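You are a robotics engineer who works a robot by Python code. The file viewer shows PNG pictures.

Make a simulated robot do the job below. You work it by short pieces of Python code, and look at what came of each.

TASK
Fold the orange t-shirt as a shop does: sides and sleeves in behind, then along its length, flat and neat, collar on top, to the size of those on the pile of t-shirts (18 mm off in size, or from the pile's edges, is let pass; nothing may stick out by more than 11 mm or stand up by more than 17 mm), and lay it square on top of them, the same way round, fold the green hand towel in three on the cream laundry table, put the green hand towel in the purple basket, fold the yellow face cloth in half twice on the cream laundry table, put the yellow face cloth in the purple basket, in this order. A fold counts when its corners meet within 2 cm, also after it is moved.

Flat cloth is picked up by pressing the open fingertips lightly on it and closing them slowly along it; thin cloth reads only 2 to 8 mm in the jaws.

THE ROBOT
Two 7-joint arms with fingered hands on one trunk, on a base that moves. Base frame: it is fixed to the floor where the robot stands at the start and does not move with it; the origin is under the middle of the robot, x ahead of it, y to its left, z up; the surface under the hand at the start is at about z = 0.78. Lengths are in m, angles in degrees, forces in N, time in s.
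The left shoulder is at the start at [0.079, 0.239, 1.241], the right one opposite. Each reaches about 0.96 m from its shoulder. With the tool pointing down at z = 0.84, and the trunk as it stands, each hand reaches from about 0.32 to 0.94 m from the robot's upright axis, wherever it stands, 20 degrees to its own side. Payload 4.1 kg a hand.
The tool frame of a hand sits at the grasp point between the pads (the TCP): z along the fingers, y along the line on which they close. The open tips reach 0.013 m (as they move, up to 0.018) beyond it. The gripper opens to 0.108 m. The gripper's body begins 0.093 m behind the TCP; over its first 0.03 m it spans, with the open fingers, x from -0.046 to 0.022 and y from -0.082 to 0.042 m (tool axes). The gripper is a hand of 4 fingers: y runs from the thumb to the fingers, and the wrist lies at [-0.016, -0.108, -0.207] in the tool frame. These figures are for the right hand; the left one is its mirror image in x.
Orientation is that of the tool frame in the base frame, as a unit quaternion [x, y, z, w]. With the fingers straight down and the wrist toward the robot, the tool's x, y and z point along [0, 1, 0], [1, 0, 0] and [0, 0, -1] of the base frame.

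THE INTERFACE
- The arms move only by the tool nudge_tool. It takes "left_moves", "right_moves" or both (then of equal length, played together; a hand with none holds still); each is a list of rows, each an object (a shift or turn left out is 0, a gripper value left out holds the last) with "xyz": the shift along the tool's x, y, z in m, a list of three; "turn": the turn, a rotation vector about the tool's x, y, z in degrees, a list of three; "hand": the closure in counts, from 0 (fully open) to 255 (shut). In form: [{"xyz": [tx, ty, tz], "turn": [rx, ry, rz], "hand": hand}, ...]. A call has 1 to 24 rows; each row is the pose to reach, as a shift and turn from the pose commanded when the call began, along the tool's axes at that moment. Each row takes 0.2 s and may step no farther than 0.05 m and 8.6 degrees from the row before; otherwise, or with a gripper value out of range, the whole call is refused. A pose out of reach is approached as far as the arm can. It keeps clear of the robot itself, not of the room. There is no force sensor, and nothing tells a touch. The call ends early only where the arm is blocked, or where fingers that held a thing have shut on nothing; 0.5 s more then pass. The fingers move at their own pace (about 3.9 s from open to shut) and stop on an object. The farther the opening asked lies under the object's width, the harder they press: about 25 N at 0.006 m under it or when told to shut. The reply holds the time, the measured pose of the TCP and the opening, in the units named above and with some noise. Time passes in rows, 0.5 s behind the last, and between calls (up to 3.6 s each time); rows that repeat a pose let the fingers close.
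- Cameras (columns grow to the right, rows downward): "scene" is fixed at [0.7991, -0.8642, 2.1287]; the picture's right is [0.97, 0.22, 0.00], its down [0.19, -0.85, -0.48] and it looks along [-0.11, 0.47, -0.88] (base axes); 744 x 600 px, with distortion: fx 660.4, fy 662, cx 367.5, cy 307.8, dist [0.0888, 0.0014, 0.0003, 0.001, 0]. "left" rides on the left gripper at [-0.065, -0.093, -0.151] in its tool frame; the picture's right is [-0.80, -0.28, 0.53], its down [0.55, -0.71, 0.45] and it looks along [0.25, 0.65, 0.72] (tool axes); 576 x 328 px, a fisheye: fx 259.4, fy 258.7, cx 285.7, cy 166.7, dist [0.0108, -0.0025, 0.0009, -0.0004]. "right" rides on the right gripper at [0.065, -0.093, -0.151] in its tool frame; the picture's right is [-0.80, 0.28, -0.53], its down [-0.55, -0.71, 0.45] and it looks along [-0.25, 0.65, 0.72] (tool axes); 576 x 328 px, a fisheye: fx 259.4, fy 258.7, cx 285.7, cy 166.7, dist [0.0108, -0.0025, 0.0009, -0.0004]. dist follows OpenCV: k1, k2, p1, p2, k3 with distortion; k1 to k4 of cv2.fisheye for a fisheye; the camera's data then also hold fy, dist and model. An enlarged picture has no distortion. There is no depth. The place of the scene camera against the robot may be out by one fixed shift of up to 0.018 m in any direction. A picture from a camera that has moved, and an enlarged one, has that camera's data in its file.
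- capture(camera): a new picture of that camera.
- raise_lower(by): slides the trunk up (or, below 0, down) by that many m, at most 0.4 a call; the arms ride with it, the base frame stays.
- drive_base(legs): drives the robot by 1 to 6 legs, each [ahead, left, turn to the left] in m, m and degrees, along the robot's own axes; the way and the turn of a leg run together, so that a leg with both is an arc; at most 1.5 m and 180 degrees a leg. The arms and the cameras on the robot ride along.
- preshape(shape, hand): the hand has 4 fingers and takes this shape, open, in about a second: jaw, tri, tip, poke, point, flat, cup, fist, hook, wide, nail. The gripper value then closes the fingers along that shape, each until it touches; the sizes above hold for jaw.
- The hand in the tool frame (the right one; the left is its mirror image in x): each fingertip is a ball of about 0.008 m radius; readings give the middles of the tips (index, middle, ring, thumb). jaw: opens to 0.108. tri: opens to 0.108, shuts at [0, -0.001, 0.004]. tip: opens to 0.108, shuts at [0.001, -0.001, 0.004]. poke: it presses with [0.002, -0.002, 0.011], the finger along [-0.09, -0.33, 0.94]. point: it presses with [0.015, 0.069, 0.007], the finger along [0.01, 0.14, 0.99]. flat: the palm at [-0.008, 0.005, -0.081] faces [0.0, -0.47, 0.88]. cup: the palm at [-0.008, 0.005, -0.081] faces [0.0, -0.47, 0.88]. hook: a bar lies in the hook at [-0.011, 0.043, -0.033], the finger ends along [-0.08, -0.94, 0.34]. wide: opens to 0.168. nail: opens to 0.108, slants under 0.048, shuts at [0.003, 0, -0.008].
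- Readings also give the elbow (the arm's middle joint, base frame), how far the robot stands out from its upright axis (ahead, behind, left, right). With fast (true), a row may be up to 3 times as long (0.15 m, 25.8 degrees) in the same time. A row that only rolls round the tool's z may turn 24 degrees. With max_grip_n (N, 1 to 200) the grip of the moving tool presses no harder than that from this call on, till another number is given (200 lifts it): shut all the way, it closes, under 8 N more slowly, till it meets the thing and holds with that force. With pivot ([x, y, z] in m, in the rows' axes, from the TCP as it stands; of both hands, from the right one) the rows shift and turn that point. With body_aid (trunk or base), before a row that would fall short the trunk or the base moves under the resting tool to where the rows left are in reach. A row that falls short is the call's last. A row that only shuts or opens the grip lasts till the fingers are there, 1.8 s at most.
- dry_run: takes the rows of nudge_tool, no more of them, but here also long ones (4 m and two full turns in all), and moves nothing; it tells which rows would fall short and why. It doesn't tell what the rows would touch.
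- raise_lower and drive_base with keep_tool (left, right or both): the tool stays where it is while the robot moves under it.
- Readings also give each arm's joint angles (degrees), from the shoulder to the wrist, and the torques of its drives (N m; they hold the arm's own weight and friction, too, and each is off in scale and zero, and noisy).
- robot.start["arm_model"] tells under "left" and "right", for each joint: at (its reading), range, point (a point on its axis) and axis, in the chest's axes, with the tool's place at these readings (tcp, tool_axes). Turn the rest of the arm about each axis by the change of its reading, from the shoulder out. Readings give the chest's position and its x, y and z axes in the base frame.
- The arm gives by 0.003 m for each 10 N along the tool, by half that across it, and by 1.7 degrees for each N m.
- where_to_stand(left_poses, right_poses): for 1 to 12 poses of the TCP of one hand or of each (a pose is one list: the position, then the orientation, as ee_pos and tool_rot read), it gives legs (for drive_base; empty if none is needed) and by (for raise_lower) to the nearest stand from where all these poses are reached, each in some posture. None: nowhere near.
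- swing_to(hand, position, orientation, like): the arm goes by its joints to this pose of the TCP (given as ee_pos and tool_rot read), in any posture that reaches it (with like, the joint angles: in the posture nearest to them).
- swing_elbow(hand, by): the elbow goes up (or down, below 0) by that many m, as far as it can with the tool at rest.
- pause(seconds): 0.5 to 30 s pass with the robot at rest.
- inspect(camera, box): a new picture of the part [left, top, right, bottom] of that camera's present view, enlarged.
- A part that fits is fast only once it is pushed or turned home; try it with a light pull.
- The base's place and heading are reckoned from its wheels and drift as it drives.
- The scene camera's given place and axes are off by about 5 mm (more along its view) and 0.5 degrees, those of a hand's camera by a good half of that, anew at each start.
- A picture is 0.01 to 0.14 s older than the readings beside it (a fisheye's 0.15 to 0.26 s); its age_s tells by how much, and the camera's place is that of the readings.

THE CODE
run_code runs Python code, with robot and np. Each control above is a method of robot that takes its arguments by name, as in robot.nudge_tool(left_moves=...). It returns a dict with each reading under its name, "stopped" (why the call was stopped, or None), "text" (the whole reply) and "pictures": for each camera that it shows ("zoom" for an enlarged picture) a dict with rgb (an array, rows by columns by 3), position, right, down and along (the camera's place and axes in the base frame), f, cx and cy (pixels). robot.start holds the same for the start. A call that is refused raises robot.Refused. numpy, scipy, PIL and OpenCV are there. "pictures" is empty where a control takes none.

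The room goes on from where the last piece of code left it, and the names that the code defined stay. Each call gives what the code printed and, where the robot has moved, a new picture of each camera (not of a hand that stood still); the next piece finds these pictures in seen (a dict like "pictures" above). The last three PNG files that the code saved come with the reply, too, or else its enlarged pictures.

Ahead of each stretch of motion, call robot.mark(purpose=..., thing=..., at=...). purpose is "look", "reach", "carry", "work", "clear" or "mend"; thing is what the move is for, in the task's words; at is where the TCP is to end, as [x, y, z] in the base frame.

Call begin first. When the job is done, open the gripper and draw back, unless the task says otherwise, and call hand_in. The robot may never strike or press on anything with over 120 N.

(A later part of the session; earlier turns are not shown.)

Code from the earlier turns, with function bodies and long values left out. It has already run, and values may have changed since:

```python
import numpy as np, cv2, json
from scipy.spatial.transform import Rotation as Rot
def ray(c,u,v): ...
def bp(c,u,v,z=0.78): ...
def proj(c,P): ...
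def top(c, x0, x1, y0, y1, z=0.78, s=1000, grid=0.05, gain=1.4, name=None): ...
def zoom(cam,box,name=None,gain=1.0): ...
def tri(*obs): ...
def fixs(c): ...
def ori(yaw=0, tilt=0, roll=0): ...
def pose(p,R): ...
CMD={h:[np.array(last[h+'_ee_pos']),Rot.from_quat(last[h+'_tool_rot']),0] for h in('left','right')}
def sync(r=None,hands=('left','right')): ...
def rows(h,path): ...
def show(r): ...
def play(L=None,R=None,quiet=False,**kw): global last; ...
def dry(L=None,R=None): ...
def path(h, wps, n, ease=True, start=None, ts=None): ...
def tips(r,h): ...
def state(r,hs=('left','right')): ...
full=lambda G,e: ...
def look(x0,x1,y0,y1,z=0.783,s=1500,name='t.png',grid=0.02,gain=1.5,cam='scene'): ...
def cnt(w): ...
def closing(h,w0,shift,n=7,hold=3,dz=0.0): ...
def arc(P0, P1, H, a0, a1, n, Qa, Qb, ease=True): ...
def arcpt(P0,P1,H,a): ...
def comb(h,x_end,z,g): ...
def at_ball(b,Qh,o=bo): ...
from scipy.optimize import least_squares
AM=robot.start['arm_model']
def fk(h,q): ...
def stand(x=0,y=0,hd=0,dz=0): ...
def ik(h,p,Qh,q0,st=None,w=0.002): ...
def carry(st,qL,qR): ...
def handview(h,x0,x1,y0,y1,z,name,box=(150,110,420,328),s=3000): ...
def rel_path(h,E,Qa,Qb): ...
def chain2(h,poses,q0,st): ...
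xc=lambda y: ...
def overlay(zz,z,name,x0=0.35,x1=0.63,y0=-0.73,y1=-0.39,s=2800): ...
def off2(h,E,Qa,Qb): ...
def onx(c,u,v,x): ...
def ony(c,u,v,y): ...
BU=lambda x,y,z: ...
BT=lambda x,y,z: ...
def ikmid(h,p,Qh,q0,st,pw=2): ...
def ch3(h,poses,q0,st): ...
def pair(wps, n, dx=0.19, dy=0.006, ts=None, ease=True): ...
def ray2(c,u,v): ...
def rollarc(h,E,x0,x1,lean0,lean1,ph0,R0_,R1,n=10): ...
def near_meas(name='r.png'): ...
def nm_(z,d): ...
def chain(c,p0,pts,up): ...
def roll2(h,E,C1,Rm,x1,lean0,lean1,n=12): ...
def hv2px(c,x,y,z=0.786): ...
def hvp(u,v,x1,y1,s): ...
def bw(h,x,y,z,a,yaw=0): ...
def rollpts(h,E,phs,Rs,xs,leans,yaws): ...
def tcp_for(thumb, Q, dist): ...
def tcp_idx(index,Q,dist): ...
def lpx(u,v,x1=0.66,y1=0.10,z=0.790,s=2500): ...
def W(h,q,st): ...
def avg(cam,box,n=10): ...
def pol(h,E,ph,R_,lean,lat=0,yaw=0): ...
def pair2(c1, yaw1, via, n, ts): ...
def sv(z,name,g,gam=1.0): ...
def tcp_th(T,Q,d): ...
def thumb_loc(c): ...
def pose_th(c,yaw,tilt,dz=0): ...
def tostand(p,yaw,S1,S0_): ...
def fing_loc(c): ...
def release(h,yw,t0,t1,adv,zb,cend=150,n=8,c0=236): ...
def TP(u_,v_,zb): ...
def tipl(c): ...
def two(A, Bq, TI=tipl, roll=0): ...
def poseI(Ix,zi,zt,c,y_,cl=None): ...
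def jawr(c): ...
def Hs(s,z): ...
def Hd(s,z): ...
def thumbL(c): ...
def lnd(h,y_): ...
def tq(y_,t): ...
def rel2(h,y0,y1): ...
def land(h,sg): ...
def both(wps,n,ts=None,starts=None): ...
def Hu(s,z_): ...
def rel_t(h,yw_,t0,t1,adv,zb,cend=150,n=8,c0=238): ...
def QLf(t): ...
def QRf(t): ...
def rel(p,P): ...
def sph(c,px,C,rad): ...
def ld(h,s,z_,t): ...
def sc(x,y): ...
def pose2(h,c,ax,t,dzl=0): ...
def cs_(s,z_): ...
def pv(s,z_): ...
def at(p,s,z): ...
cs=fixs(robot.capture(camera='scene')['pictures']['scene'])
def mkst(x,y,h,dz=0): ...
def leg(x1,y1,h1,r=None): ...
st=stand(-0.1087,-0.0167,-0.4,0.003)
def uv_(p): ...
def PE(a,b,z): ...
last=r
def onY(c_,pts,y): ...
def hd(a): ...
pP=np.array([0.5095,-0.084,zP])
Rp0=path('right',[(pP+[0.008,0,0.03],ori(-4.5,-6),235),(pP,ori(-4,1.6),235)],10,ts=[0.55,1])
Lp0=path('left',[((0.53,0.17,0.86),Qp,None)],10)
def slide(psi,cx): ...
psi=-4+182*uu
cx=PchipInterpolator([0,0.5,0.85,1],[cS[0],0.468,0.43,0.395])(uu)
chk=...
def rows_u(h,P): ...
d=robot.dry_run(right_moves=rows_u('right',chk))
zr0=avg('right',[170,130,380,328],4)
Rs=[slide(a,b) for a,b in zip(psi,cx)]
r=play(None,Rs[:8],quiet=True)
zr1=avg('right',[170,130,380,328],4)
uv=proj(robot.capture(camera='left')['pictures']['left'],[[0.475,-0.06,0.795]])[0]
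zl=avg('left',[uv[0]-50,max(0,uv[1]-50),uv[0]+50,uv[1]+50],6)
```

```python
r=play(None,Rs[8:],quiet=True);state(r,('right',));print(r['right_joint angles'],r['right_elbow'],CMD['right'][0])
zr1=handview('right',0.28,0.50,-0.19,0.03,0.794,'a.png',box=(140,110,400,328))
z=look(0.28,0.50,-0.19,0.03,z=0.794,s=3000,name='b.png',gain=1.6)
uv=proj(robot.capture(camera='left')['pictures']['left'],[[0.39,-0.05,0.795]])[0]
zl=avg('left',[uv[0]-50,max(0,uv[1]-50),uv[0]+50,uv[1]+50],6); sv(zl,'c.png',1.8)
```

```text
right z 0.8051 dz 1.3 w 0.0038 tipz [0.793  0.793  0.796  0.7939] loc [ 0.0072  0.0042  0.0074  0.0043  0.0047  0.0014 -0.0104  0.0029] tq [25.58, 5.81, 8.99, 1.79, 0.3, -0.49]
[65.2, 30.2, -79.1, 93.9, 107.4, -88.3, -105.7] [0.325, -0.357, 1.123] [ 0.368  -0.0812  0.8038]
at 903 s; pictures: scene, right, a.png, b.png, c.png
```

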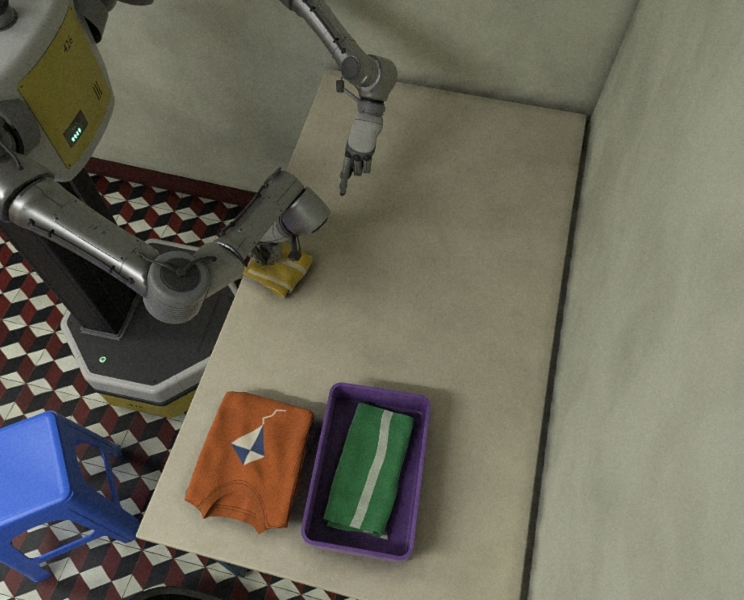

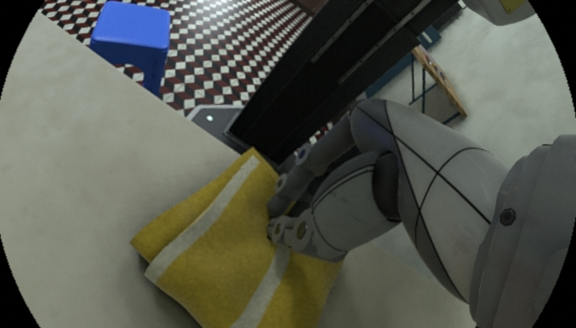

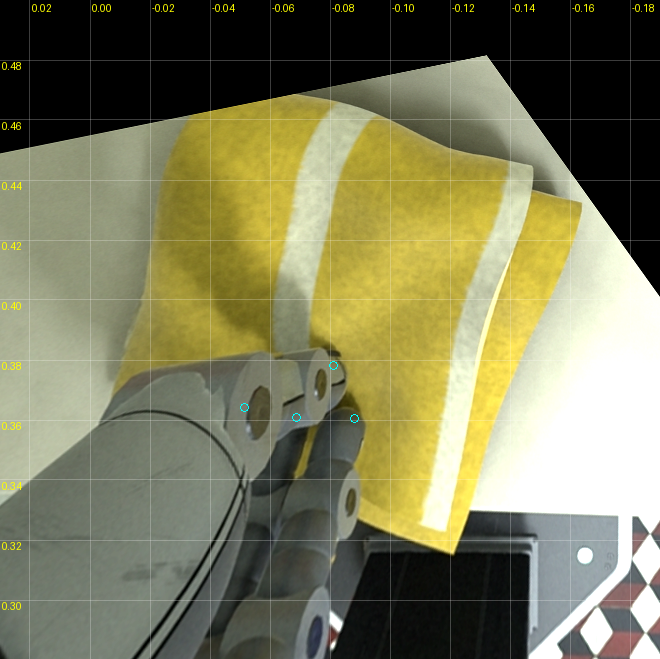

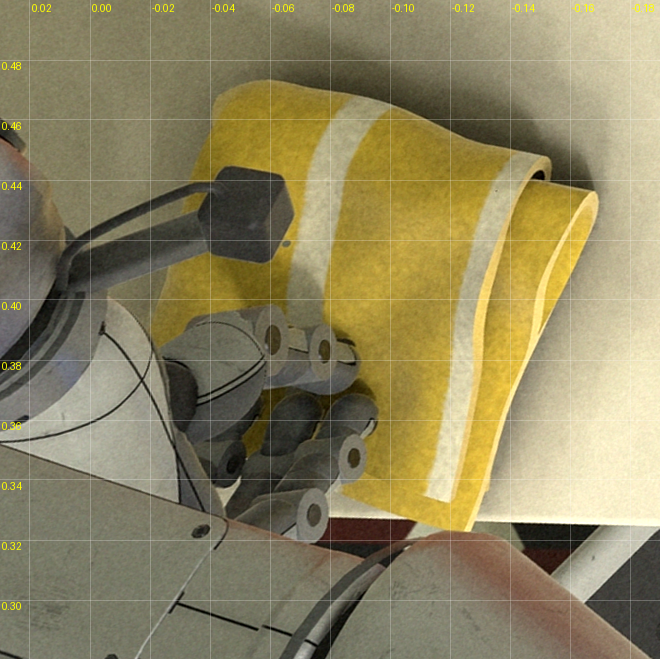

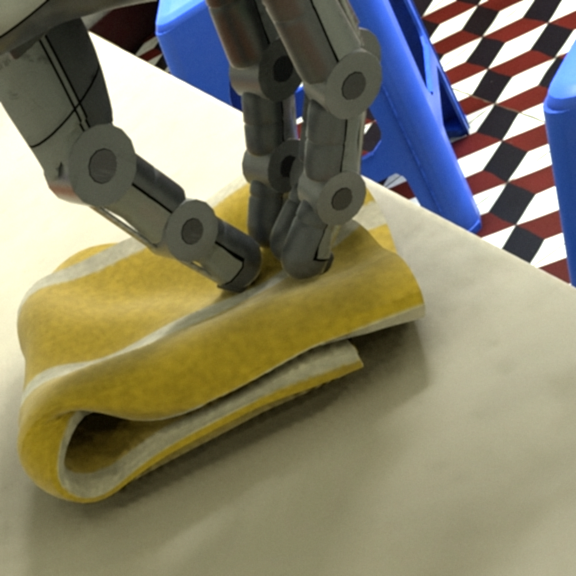

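```python
Rp=path('right',[((0.338,-0.086,0.8035),ori(195,1.6),None)],7)
d=robot.dry_run(right_moves=rows('right',Rp));print(d['text'].split('\n')[0])
if 'every row' in d['text']:
    robot.mark(purpose='carry',thing='yellow face cloth',at=[0.338,-0.086,0.8035])
    r=play(None,Rp,quiet=True);state(r,('right',));print(r['right_joint angles'],tips(r,'right'))
    zr1=handview('right',0.26,0.48,-0.19,0.03,0.794,'a.png',box=(120,110,400,328))
    z=look(0.26,0.48,-0.19,0.03,z=0.794,s=3000,name='b.png',gain=1.6)
    uv=proj(robot.capture(camera='left')['pictures']['left'],[[0.35,-0.05,0.795]])[0]
    zl=avg('left',[uv[0]-50,max(0,uv[1]-50),uv[0]+50,uv[1]+50],6); sv(zl,'c.png',1.8)
```

```text
every row is in reach
  right z 0.8048 dz 1.3 w 0.0038 tipz [0.7936 0.7939 0.796  0.7936] loc [ 0.0073  0.0034  0.0069  0.0031  0.0042  0.0009 -0.0104  0.0029] tq [24.07, 5.06, 9.21, 2.32, 0.29, -0.25]
[66.1, 28.7, -82.4, 99.6, 104.4, -93.5, -112.7] [[ 0.3326 -0.0948  0.8016]
 [ 0.3282 -0.0766  0.8019]
 [ 0.3263 -0.0589  0.804 ]
 [ 0.3479 -0.0832  0.8016]]
at 908 s; pictures: scene, right, a.png, b.png, c.png
```

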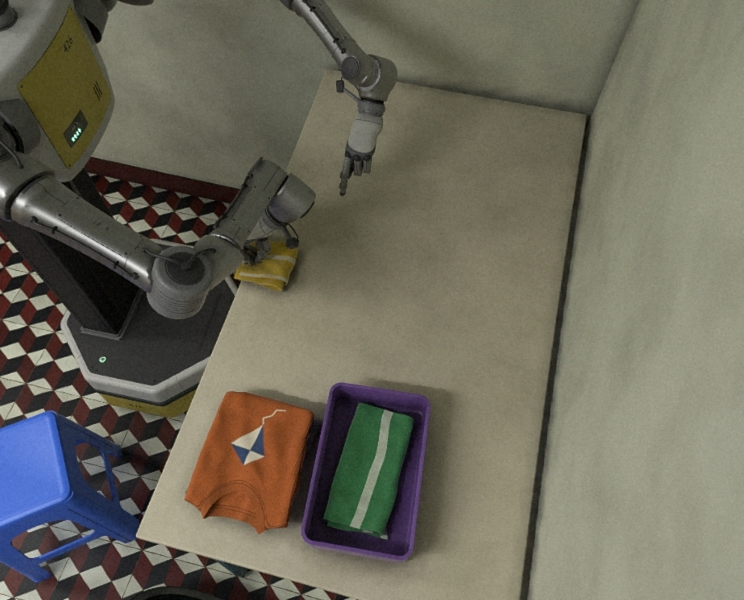

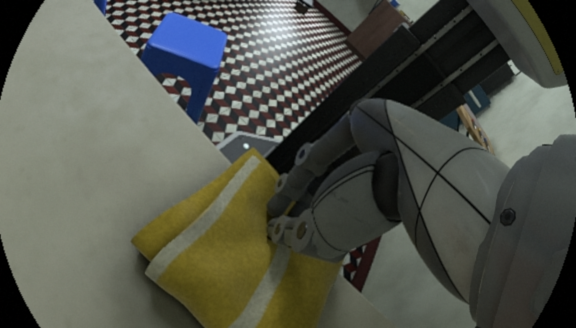

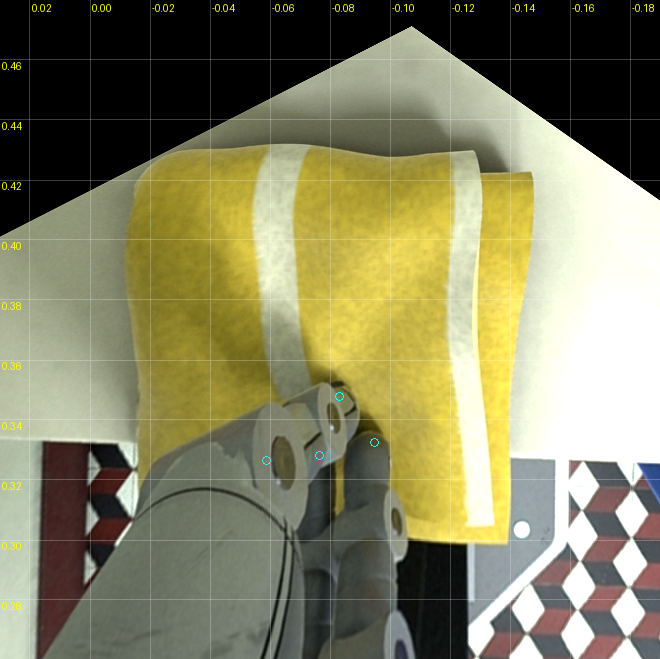

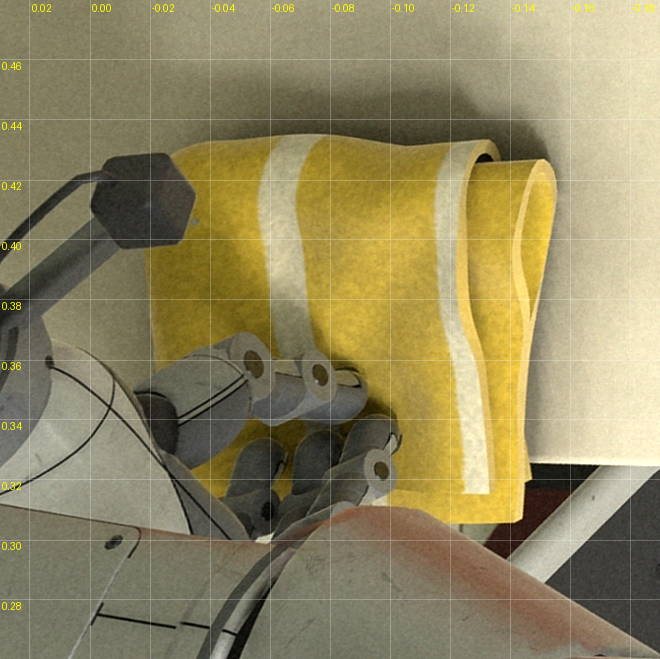

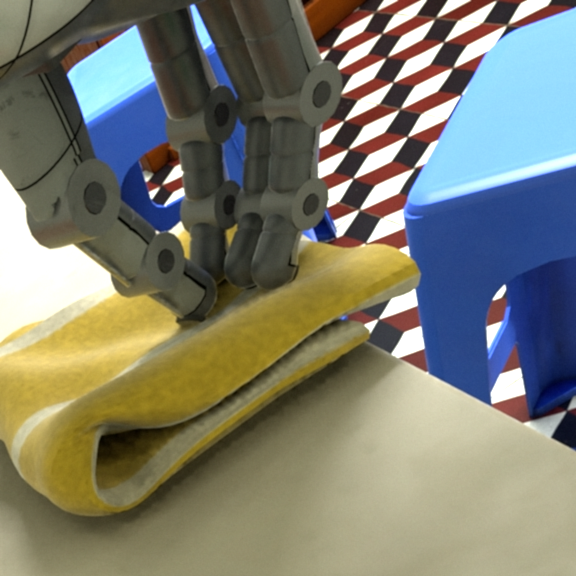

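```python
uv=proj(robot.capture(camera='left')['pictures']['left'],[[0.315,-0.015,0.797]])[0]
zl2=avg('left',[uv[0]-22,uv[1]-22,uv[0]+22,uv[1]+22],10); sv(zl2,'c.png',1.8)
uv=proj(cs,[[0.32,-0.135,0.79]])[0]
zs=fixs(avg('scene',[uv[0]-16,uv[1]-14,uv[0]+16,uv[1]+12],12)); sv(zs,'b.png',1.7)
zr2=avg('right',[225,135,280,190],10); sv(zr2,'a.png',1.9)
for nm,(u_,v_) in dict(lower=(368,335),upper=(420,280)).items():
    print(nm,[onY(zl,[(u_,v_)],y_)[0].round(4) for y_ in(-0.010,-0.015,-0.020)])
```

```text
lower [array([ 0.3319, -0.01  ,  0.7929]), array([ 0.3296, -0.015 ,  0.7894]), array([ 0.3273, -0.02  ,  0.786 ])]
upper [array([ 0.3131, -0.01  ,  0.7975]), array([ 0.3105, -0.015 ,  0.7941]), array([ 0.3079, -0.02  ,  0.7907])]
at 908 s; pictures: c.png, b.png, a.png
```

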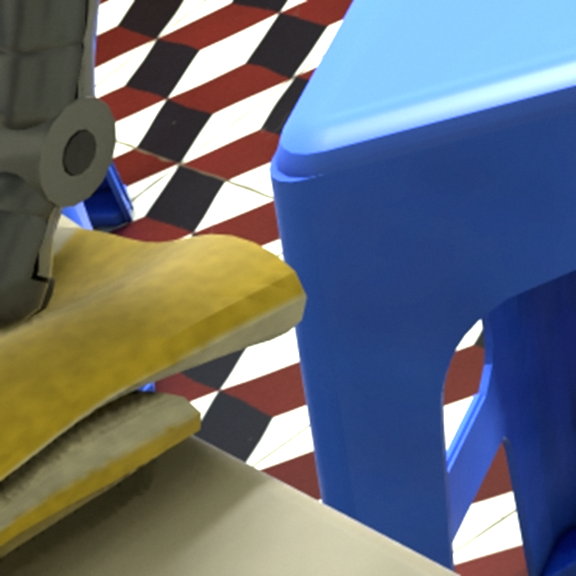

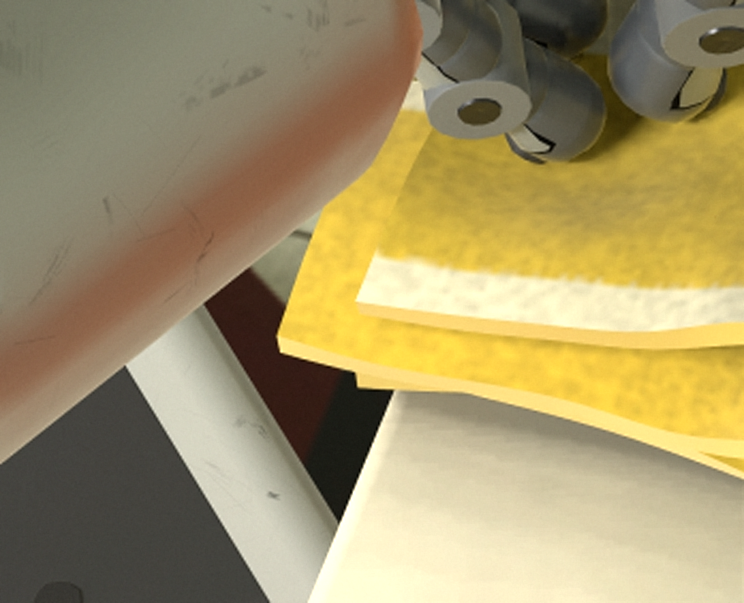

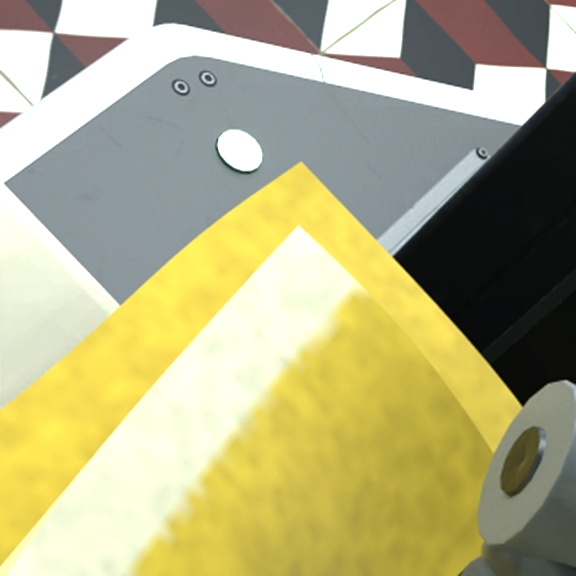

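```python
tipL=np.array([-0.0136,0.0675,0.0]);Qn=ori(-92.2,12)
def TL(p,Q=Qn): return np.array(p)-Q.apply(tipL)
print(tips(last,'left')[0])
Lp=path('left',[(TL((0.38,0.065,0.858)),Qn,None),(TL((0.295,0.025,0.825)),Qn,None),(TL((0.288,-0.016,0.8015)),Qn,None)],12,ts=[0.42,0.76,1])
Lq=path('left',[(TL((0.323,-0.017,0.802)),Qn,None)],6,start=list(Lp[-1][:2])+[0])
d=robot.dry_run(left_moves=rows('left',Lp+Lq));print(d['text'])
q=np.array(last['left_joint angles']);print(last['left_elbow'])
for p,Q,_ in (Lp+Lq)[2::3]:
    q,e,el=ikmid('left',p,Q,q,st);print('  L',np.round(q),round(e,3),el.round(3))
```

```text
[0.5118 0.1033 0.8695]
every row is in reach
left fingertips at the last pose, as now bent (base frame): [[0.321, -0.018, 0.802], [0.349, 0.067, 0.843], [0.366, 0.072, 0.852], [0.326, 0.02, 0.824]]
[0.26, 0.465, 1.156]
  L [ 39.  52. -44. 102. 100. -61. -54.] 0.0 [0.198 0.483 1.075]
  L [ 30.  56. -47. 119.  92. -52. -45.] 0.0 [0.15  0.509 1.063]
  L [ 26.  55. -55. 126.  77. -46. -36.] 0.001 [0.128 0.505 1.039]
  L [ 26.  50. -59. 124.  70. -45. -31.] 0.001 [0.138 0.481 1.015]
  L [ 28.  49. -58. 122.  73. -46. -33.] 0.0 [0.148 0.475 1.016]
  L [ 29.  48. -57. 119.  75. -47. -35.] 0.0 [0.157 0.469 1.017]
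at 908 s; pictures: scene
```

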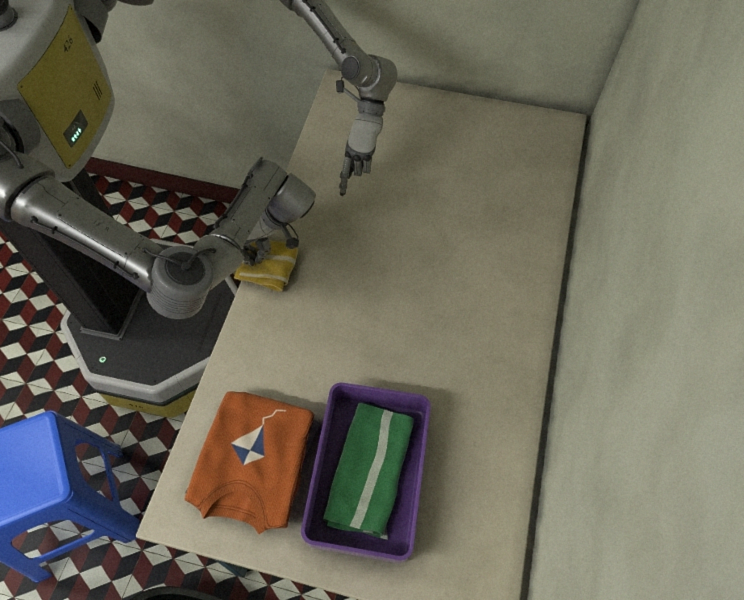

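```python
q=np.array(last['left_joint angles']);print(q,ikmid('left',CMD['left'][0],CMD['left'][1],q,st))
for p,Q,_ in (Lp+Lq)[0::2]:
    q,e,el=ik('left',p,Q,q,st);print('  L',np.round(q),round(e,3),el.round(3))
print('wall foot',bp(cs,100,172,0.0),bp(cs,260,207,0.0),bp(cs,332,70,0.7805),bp(cs,585,115,0.7805))
print(last['stands out'])
```

```text
[ 56.8  54.8 -64.5  87.7 117.1 -54.5 -65.1] (array([ 45.7024,  47.0346, -43.6264,  86.2053, 102.1832, -68.1588,
       -60.719 ]), np.float64(0.0004773534418037136), array([0.2403, 0.4473, 1.0848]))
  L [ 56.  55. -65.  90. 117. -53. -64.] 0.0 [0.253 0.47  1.154]
  L [ 53.  60. -67. 102. 114. -46. -59.] 0.0 [0.23  0.495 1.156]
  L [ 50.  63. -69. 113. 108. -38. -53.] 0.001 [0.207 0.513 1.154]
  L [ 45.  64. -73. 124.  91. -32. -40.] 0.001 [0.185 0.523 1.138]
  L [ 40.  61. -74. 127.  77. -31. -31.] 0.001 [0.175 0.516 1.104]
  L [ 38.  56. -74. 125.  70. -32. -26.] 0.0 [0.178 0.499 1.077]
  L [ 38.  55. -74. 124.  70. -33. -26.] 0.0 [0.183 0.491 1.069]
  L [ 40.  54. -74. 122.  73. -33. -28.] 0.0 [0.191 0.487 1.073]
  L [ 41.  53. -74. 120.  76. -33. -30.] 0.0 [0.199 0.482 1.076]
wall foot [-0.6681  0.6469  0.    ] [0.013 0.627 0.   ] [0.3581 0.5897 0.7805] [1.074  0.5694 0.7805]
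[0.7, 0.29, 0.56, 0.39]
at 908 s; pictures: none, as the robot has not moved
```

```python
for yw_,t_ in [(-92,0),(-115,5),(-125,5),(-70,5)]:
    Qn=ori(yw_,t_)
    Lp=path('left',[(TL((0.40,0.045,0.852),Qn),Qn,None),(TL((0.30,0.015,0.825),Qn),Qn,None),(TL((0.288,-0.016,0.8015),Qn),Qn,None)],13,ts=[0.42,0.78,1])
    q=np.array(last['left_joint angles']);ys=[]
    for p,Q,_ in Lp:
        q,e,el=ik('left',p,Q,q,st);ys.append(el[1])
    print(yw_,t_,np.round(ys,3),np.round(q),'wrist',(Lp[5][0]+Lp[5][1].apply([0.016,-0.108,-0.207])).round(3),(Lp[-1][0]+Lp[-1][1].apply([0.016,-0.108,-0.207])).round(3))
c_,Rc_=st;print([ (Rc_@np.array(x)+c_).round(3) for x in fk('right',np.array(last['right_joint angles']))[2]])
```

```text
-92 0 [0.465 0.47  0.475 0.479 0.482 0.486 0.493 0.498 0.499 0.494 0.488 0.481
 0.474] [ 45.  53. -79. 128.  57. -44.  -8.] wrist [0.426 0.216 1.058] [0.324 0.158 1.008]
-115 5 [0.457 0.454 0.45  0.445 0.441 0.441 0.451 0.46  0.463 0.459 0.453 0.446
 0.44 ] [ 53.  48. -78. 115.  93. -47. -51.] wrist [0.5   0.204 1.041] [0.396 0.146 0.992]
-125 5 [0.453 0.445 0.436 0.426 0.416 0.413 0.424 0.434 0.438 0.435 0.428 0.421
 0.415] [ 55.  44. -76. 110. 101. -55. -63.] wrist [0.527 0.183 1.041] [0.423 0.125 0.992]
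-70 5 [0.472 0.485 0.497 0.508 0.515 0.518 0.521 0.521 0.518 0.512 0.504 0.495
 0.488] [ 23.  51. -69. 133.  28. -48.  15.] wrist [0.352 0.233 1.041] [0.25  0.175 0.992]
[array([-0.041, -0.184,  1.241]), array([-0.021, -0.254,  1.253]), array([ 0.081, -0.29 ,  1.216]), array([ 0.328, -0.344,  1.122]), array([ 0.367, -0.246,  1.091]), array([ 0.438, -0.038,  1.01 ]), array([ 0.405, -0.047,  0.967])]
at 908 s; pictures: none, as the robot has not moved
```

```python
def ik_el(h,p,Qh,q0,zel):
    c_,Rc_=st;pt=Rc_.T@(np.array(p)-c_);Rt=Rc_.T@Qh.as_matrix();rg=np.array(AM[h]['range'])
    def f(q):
        a,B,pts=fk(h,q);return np.r_[(a-pt)*100,Rot.from_matrix(B@Rt.T).as_rotvec()*20,((Rc_@pts[3]+c_)[2]-zel)*20]
    s=least_squares(f,q0,bounds=(rg[:,0]+2,rg[:,1]-2));return s.x,Rc_@fk(h,s.x)[2][3]+c_
Qn=ori(-96,14)
Lp=path('left',[(TL((0.39,0.055,0.856),Qn),Qn,None),(TL((0.297,0.02,0.825),Qn),Qn,None),(TL((0.288,-0.016,0.8015),Qn),Qn,None)],12,ts=[0.42,0.77,1])
for ze in (1.03,0.99):
    q,el=ik_el('left',CMD['left'][0],CMD['left'][1],np.array(last['left_joint angles']),ze);print(np.round(q),el.round(3));E=[]
    for p,Q,_ in Lp:
        q,e,el=ik('left',p,Q,q,st);E.append(el)
    print(np.round(np.array(E).T,3),np.round(q))
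```

```text
[ 39.  38. -28.  86.  90. -80. -59.] [0.226 0.415 1.03 ]
[[0.216 0.202 0.187 0.169 0.15  0.128 0.103 0.084 0.077 0.075 0.075 0.076]
 [0.42  0.426 0.431 0.436 0.44  0.444 0.448 0.447 0.441 0.433 0.425 0.418]
 [1.023 1.014 1.004 0.994 0.983 0.973 0.963 0.954 0.947 0.94  0.935 0.931]] [ 13.  35. -36. 121.  73. -69. -46.]
[ 36.  29. -14.  86.  79. -92. -60.] [0.219 0.371 0.99 ]
[[0.208 0.193 0.175 0.154 0.132 0.107 0.077 0.054 0.045 0.041 0.04  0.04 ]
 [0.373 0.375 0.377 0.378 0.379 0.379 0.379 0.376 0.37  0.362 0.355 0.348]
 [0.981 0.97  0.957 0.945 0.932 0.921 0.91  0.902 0.897 0.892 0.889 0.887]] [  7.  22. -24. 120.  67. -84. -52.]
at 908 s; pictures: none, as the robot has not moved
```

```python
robot.mark(purpose='mend',thing='yellow face cloth',at=[float(a) for a in Lp[-1][0]])
r=robot.swing_elbow(hand='left',by=-0.125);last=r;print(r['stopped'],r['left_elbow'],r['left_joint angles'],r['left_ee_pos'])
r=play(Lp[:5],None,quiet=True);print(r['left_elbow'],r['stands out'])
if r['left_elbow'][1]<0.49:
    r=play(Lp[5:],None,quiet=True);print(r['left_elbow'],r['stands out'],r['stopped'],tips(r,'left')[0]);state(r)
    zl=avg('left',[200,70,340,210],4); sv(zl,'c.png',1.8)
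    z=look(0.26,0.48,-0.17,0.05,z=0.80,s=3000,name='b.png',gain=1.6)
```

```text
None [0.223, 0.423, 1.032] [38.3, 39.9, -28.2, 88.3, 91.2, -79.2, -58.2] [0.5291, 0.1698, 0.86]
[0.15, 0.447, 0.988] [0.61, 0.29, 0.55, 0.39]
[0.08, 0.425, 0.936] [0.6, 0.29, 0.53, 0.39] None [ 0.2855 -0.0171  0.8026]
  left z 0.7861 dz 0.9 w 0.0 tipz [0.7946 0.833  0.8415 0.8146] loc [ 0.0675  0.0001 -0.0084 -0.0588 -0.0106 -0.0681  0.0347 -0.0289] tq [11.96, 6.81, 5.17, 6.53, -0.05, 0.84]
  right z 0.8048 dz 1.3 w 0.0038 tipz [0.7923 0.793  0.7958 0.7936] loc [ 0.0071  0.0047  0.0059  0.004   0.0036  0.0011 -0.0104  0.0029] tq [24.24, 5.02, 9.3, 2.02, 0.17, -0.52]
at 913 s; pictures: scene, left, c.png, b.png
```

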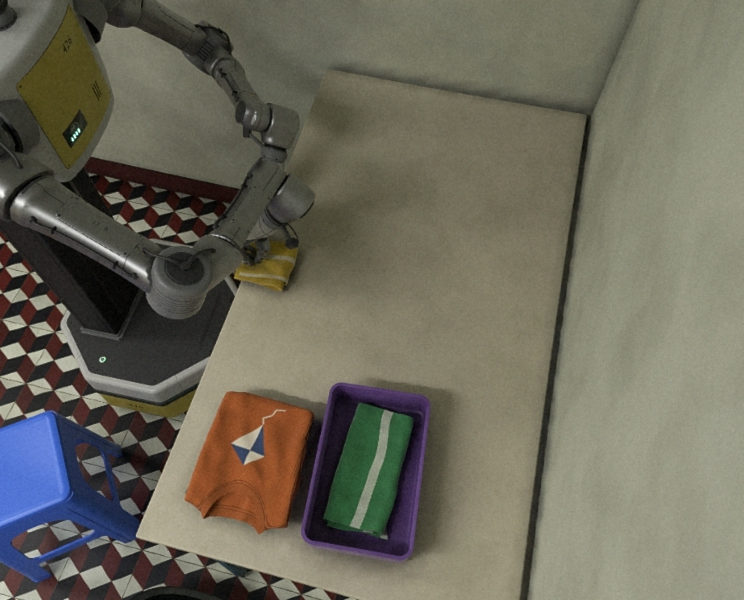

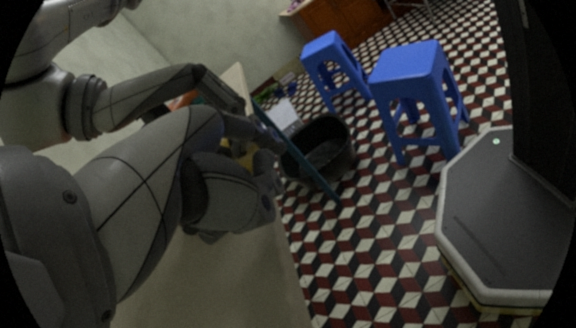

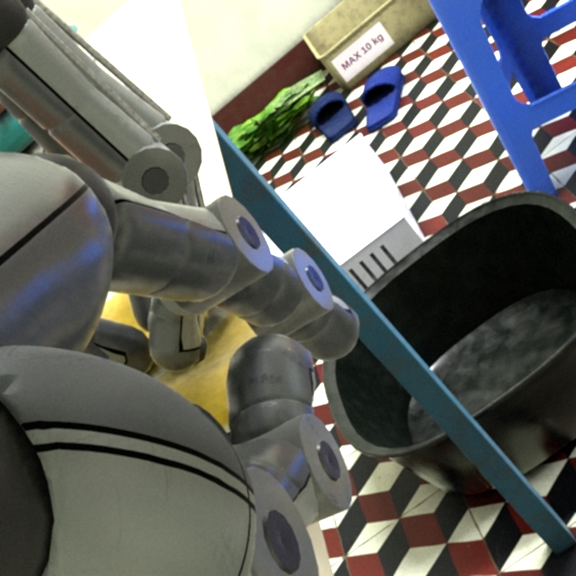

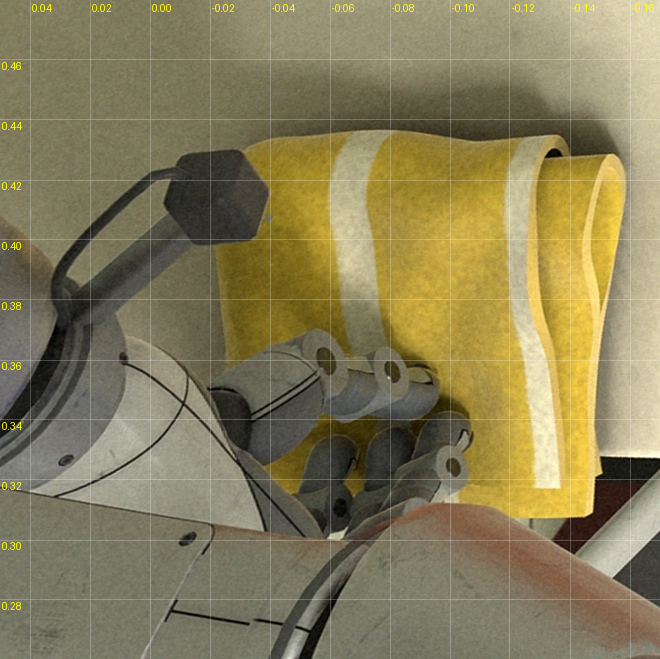

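```python
Lq=path('left',[(TL((0.300,-0.022,0.799),Qn),Qn,None),(TL((0.3245,-0.022,0.7995),Qn),Qn,None)],7,ts=[0.3,1])
Lq+=[Lq[-1]]
Lb=path('left',[(TL((0.312,-0.016,0.801),Qn),Qn,None),(TL((0.315,0.02,0.82),Qn),Qn,None),(TL((0.385,0.065,0.835),Qn),Qn,None)],10,start=list(Lq[-1][:2])+[0],ts=[0.3,0.6,1])
robot.mark(purpose='mend',thing='yellow face cloth',at=[float(a) for a in Lq[-1][0]])
r=play(Lq+Lb,None,quiet=True);print(r['left_elbow'],r['stopped']);state(r)
uv=proj(robot.capture(camera='left')['pictures']['left'],[[0.36,-0.03,0.795]])[0]
zl=avg('left',[uv[0]-60,max(0,uv[1]-60),uv[0]+60,uv[1]+60],6); sv(zl,'c.png',1.8)
z=look(0.26,0.48,-0.17,0.05,z=0.80,s=3000,name='b.png',gain=1.6)
zr1=handview('right',0.26,0.48,-0.19,0.03,0.794,'a.png',box=(120,110,420,328))
```

```text
[0.135, 0.449, 0.982] None
  left z 0.8194 dz 0.7 w 0.0 tipz [0.828  0.8663 0.8747 0.848 ] loc [ 0.0675  0.0001 -0.0084 -0.0588 -0.0106 -0.0681  0.0347 -0.0289] tq [16.3, 10.4, 6.93, 5.31, 0.12, 0.7]
  right z 0.8049 dz 1.4 w 0.0038 tipz [0.7924 0.7931 0.7959 0.7937] loc [ 0.0071  0.0047  0.0059  0.004   0.0036  0.0011 -0.0104  0.0029] tq [24.4, 4.82, 9.28, 1.62, 0.23, -0.4]
at 918 s; pictures: scene, left, c.png, b.png, a.png
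```

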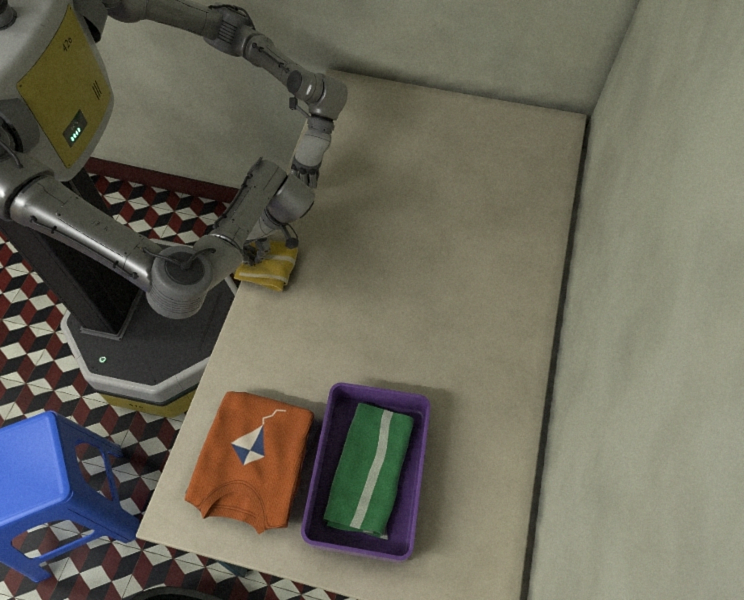

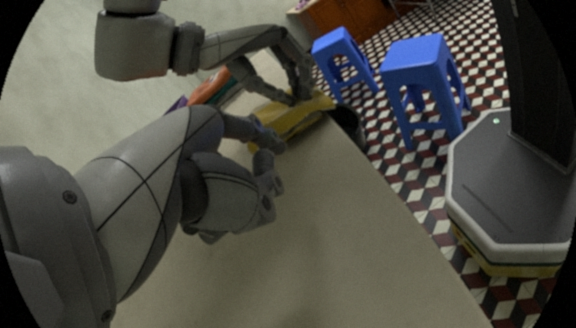

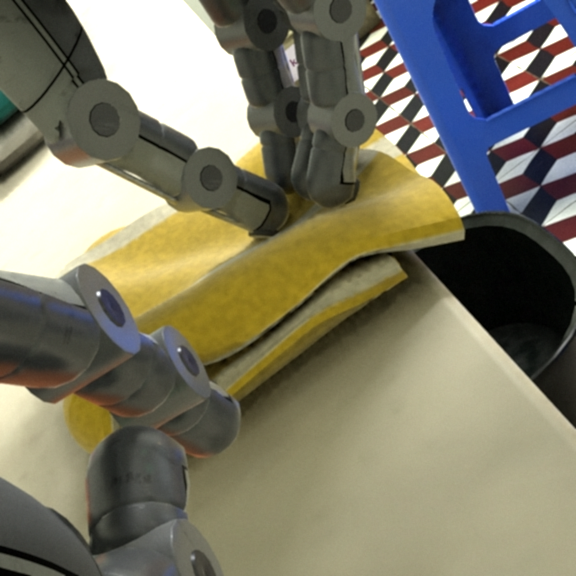

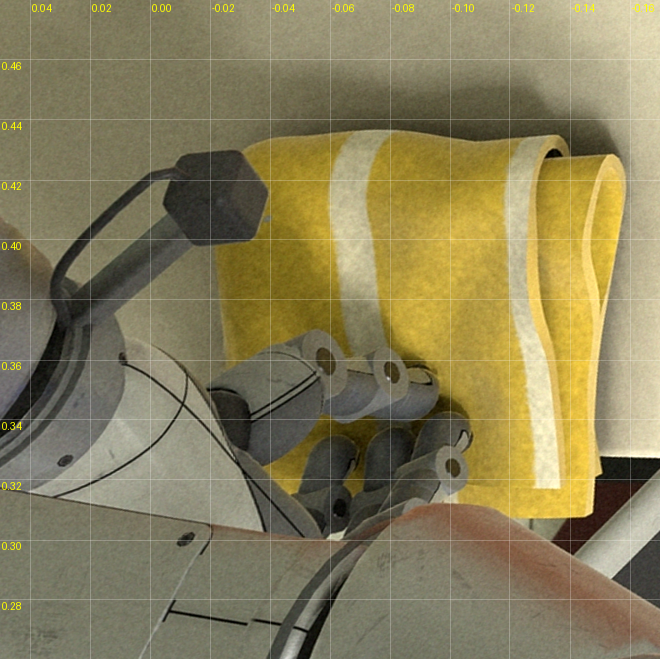

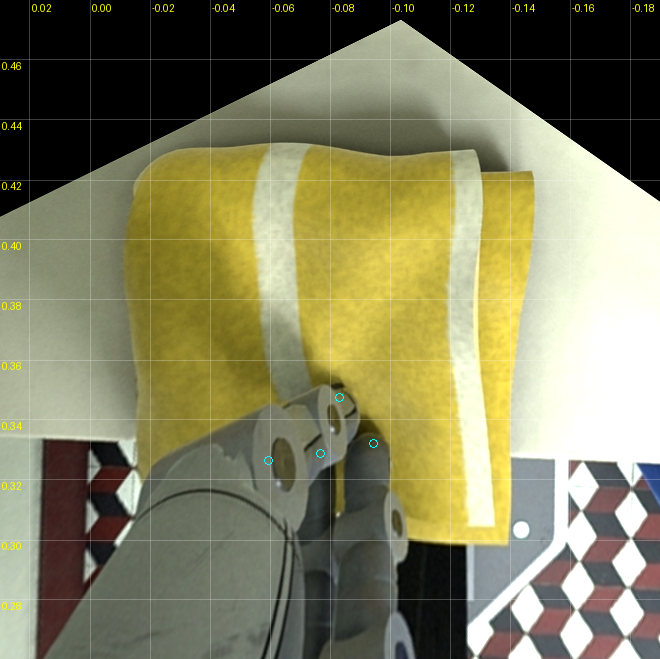

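```python
uv=proj(robot.capture(camera='left')['pictures']['left'],[[0.318,-0.018,0.793]])[0]
zl3=avg('left',[uv[0]-22,uv[1]-22,uv[0]+22,uv[1]+22],10); sv(zl3,'c.png',1.8)
print('lower',tri((zl2,200,420),(zl,406,275)));print('upper',tri((zl2,304,305),(zl,465,235)))
for y_ in(-0.012,-0.018,-0.024):print(y_,onY(zl,[(406,275),(465,235)],y_).round(4).tolist())
```

```text
lower (array([ 0.3295, -0.0143,  0.7892]), array([0.0008, 0.0008]))
upper (array([ 0.3104, -0.0151,  0.7903]), array([0.0037, 0.0037]))
-0.012 [[0.3299, -0.012, 0.7896], [0.3116, -0.012, 0.7879]]
-0.018 [[0.3294, -0.018, 0.7862], [0.3107, -0.018, 0.7846]]
-0.024 [[0.3289, -0.024, 0.7829], [0.3098, -0.024, 0.7812]]
at 918 s; pictures: c.png
```

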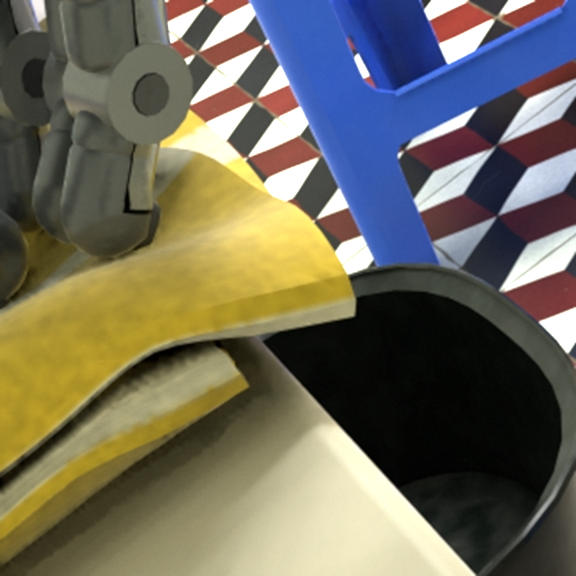

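```python
Qh=ori(-96,36)
Lp=path('left',[(TL((0.398,0.0,0.842),Qh),Qh,None),(TL((0.400,-0.034,0.834),Qh),Qh,None),(TL((0.400,-0.036,0.8155),Qh),Qh,None)],10,ts=[0.5,0.75,1])
Lq=path('left',[(TL((0.417,-0.036,0.8145),Qh),Qh,None)],5,start=list(Lp[-1][:2])+[0])
d=robot.dry_run(left_moves=rows('left',Lp+Lq));print(d['text'])
q=np.array(last['left_joint angles'])
for p,Q,_ in (Lp+Lq)[2::3]:
    q,e,el=ik('left',p,Q,q,st);print('  L',np.round(q),round(e,3),el.round(3),(p+Q.apply([0.016,-0.108,-0.207])).round(3))
uv=proj(robot.capture(camera='left')['pictures']['left'],[[0.40,-0.03,0.80]])[0];print(uv)
```

```text
every row is in reach
left fingertips at the last pose, as now bent (base frame): [[0.415, -0.037, 0.815], [0.45, 0.056, 0.817], [0.468, 0.062, 0.824], [0.424, 0.006, 0.819]]
  L [ 22.  35. -26. 100.  97. -71. -65.] 0.0 [0.137 0.417 0.957] [0.448 0.272 0.951]
  L [ 22.  27. -25.  92. 102. -71. -73.] 0.0 [0.141 0.371 0.933] [0.456 0.238 0.903]
  L [ 23.  25. -26.  89. 101. -70. -75.] 0.0 [0.144 0.357 0.928] [0.457 0.223 0.886]
  L [ 23.  24. -26.  86. 101. -70. -76.] 0.0 [0.149 0.353 0.929] [0.463 0.223 0.879]
  L [ 25.  24. -25.  84. 102. -71. -77.] 0.0 [0.158 0.348 0.933] [0.474 0.223 0.879]
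[269.9577 139.6046]
at 918 s; pictures: scene
```

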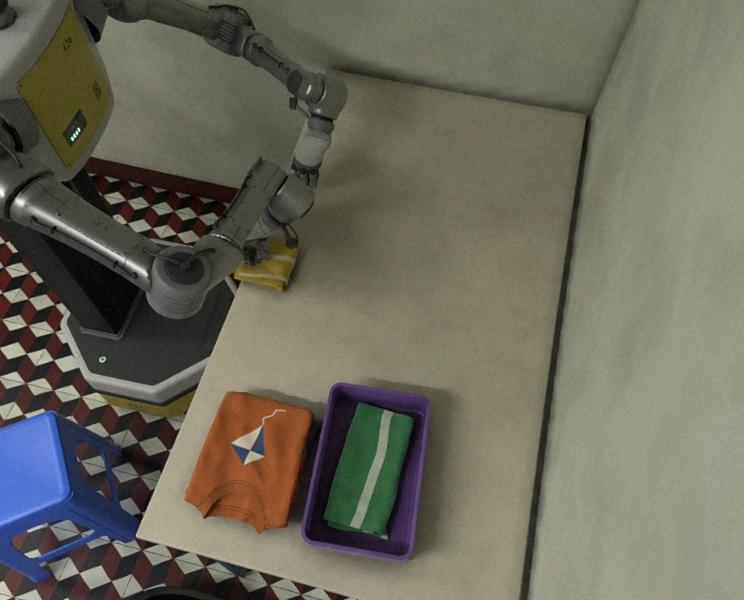

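```python
robot.mark(purpose='mend',thing='yellow face cloth',at=[float(a) for a in Lq[-1][0]])
r=play(Lp+Lq,None,quiet=True);print(r['left_elbow'],r['stopped'],tips(r,'left')[0]);state(r)
uv=proj(robot.capture(camera='left')['pictures']['left'],[[0.36,-0.02,0.795]])[0]
zl=avg('left',[uv[0]-60,max(0,uv[1]-60),uv[0]+60,uv[1]+60],6); sv(zl,'c.png',1.8)
z=look(0.26,0.48,-0.17,0.05,z=0.80,s=3000,name='b.png',gain=1.6)
zr1=handview('right',0.26,0.48,-0.19,0.03,0.794,'a.png',box=(120,110,420,328))
for y_ in(-0.015,):print(proj(zl,[[0.3295,-0.0145,0.789],[0.311,-0.015,0.787]]))
```

```text
[0.157, 0.351, 0.933] None [ 0.4149 -0.0369  0.8153]
  left z 0.7755 dz 0.7 w 0.0 tipz [0.8073 0.8099 0.8162 0.8113] loc [ 0.0675  0.0001 -0.0084 -0.0588 -0.0106 -0.0681  0.0347 -0.0289] tq [18.29, 5.8, 4.69, 6.05, 0.79, 0.4]
  right z 0.8048 dz 1.3 w 0.0038 tipz [0.7923 0.793  0.7964 0.7936] loc [ 0.0071  0.0047  0.0059  0.004   0.003   0.0005 -0.0104  0.0029] tq [24.4, 5.37, 9.32, 1.69, 0.19, -0.49]
[[431.8918 238.7814]
 [525.9996 184.4436]]
at 921 s; pictures: scene, left, c.png, b.png, a.png
```

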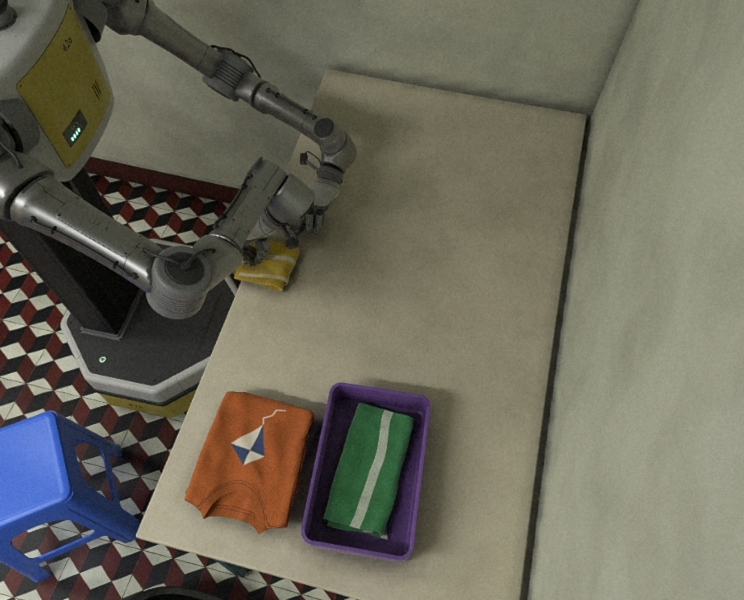

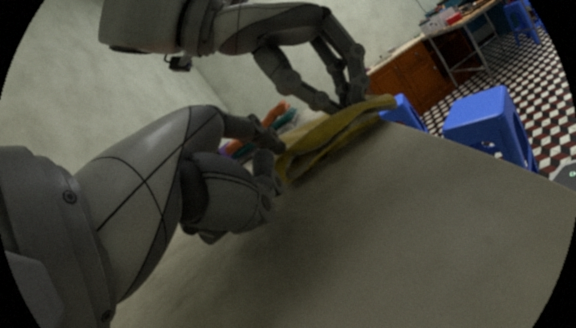

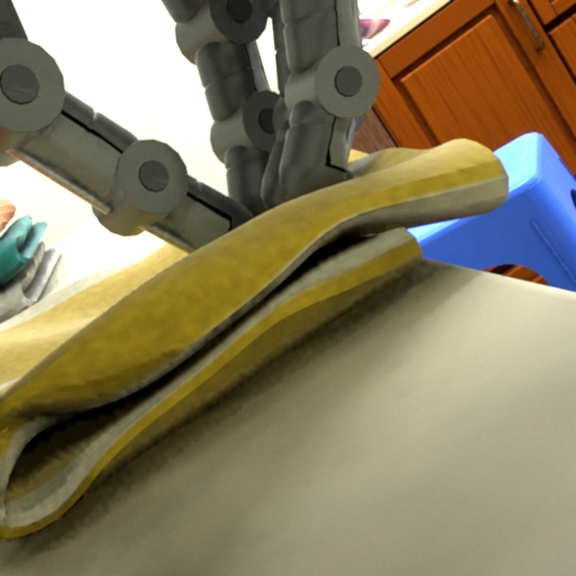

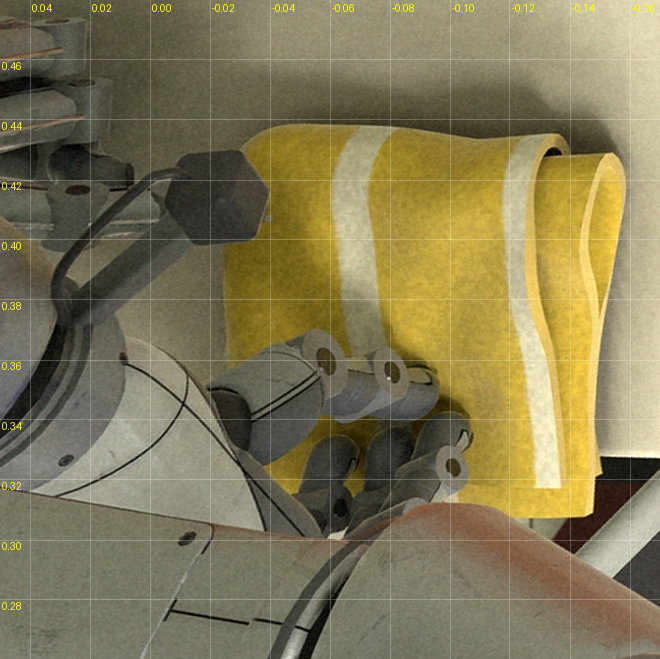

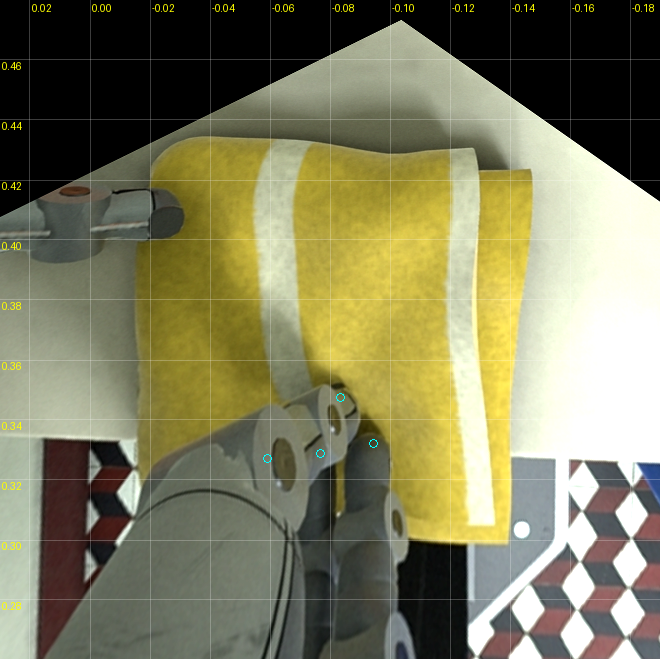

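```python
p=CMD['right'][0].copy()
Rp=path('right',[(p+[0,0,0.016],ori(195,1.6),None),((0.318,-0.095,0.842),ori(181,-12),170)],8,ts=[0.35,1])
robot.mark(purpose='reach',thing='yellow face cloth',at=[0.318,-0.095,0.842])
r=play(None,Rp,quiet=True);state(r);print(r['stopped'])
def meas():
    global zl,zr2,zs
    uv=proj(robot.capture(camera='left')['pictures']['left'],[[0.36,-0.02,0.795]])[0]
    zl=avg('left',[uv[0]-60,max(0,uv[1]-60),uv[0]+60,uv[1]+60],6); sv(zl,'c.png',1.8)
    uv=proj(cs,[[0.365,-0.085,0.795]])[0]
    zs=fixs(avg('scene',[uv[0]-42,uv[1]-36,uv[0]+42,uv[1]+34],10)); sv(zs,'b.png',1.7)
    uv=proj(robot.capture(camera='right')['pictures']['right'],[[0.32,-0.135,0.795]])[0]
    zr2=avg('right',[uv[0]-35,uv[1]-35,uv[0]+35,uv[1]+35],10); sv(zr2,'a.png',1.7)
meas();print(proj(zl,[[0.3295,-0.0145,0.789],[0.311,-0.015,0.787]]))
```

```text
left z 0.7753 dz 0.5 w 0.0 tipz [0.8071 0.8098 0.816  0.8111] loc [ 0.0675  0.0001 -0.0084 -0.0588 -0.0106 -0.0681  0.0347 -0.0289] tq [18.61, 6.45, 4.89, 6.85, 0.83, 0.35]
  right z 0.8424 dz 0.4 w 0.0349 tipz [0.8249 0.8255 0.8287 0.8365] loc [ 0.025   0.0044  0.0255  0.0036  0.0246  0.0006 -0.0251  0.0032] tq [24.32, 6.34, 11.09, 2.53, -0.02, -0.17]
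None
[[432.5332 237.9747]
 [526.8669 183.5517]]
at 923 s; pictures: scene, right, c.png, b.png, a.png
```

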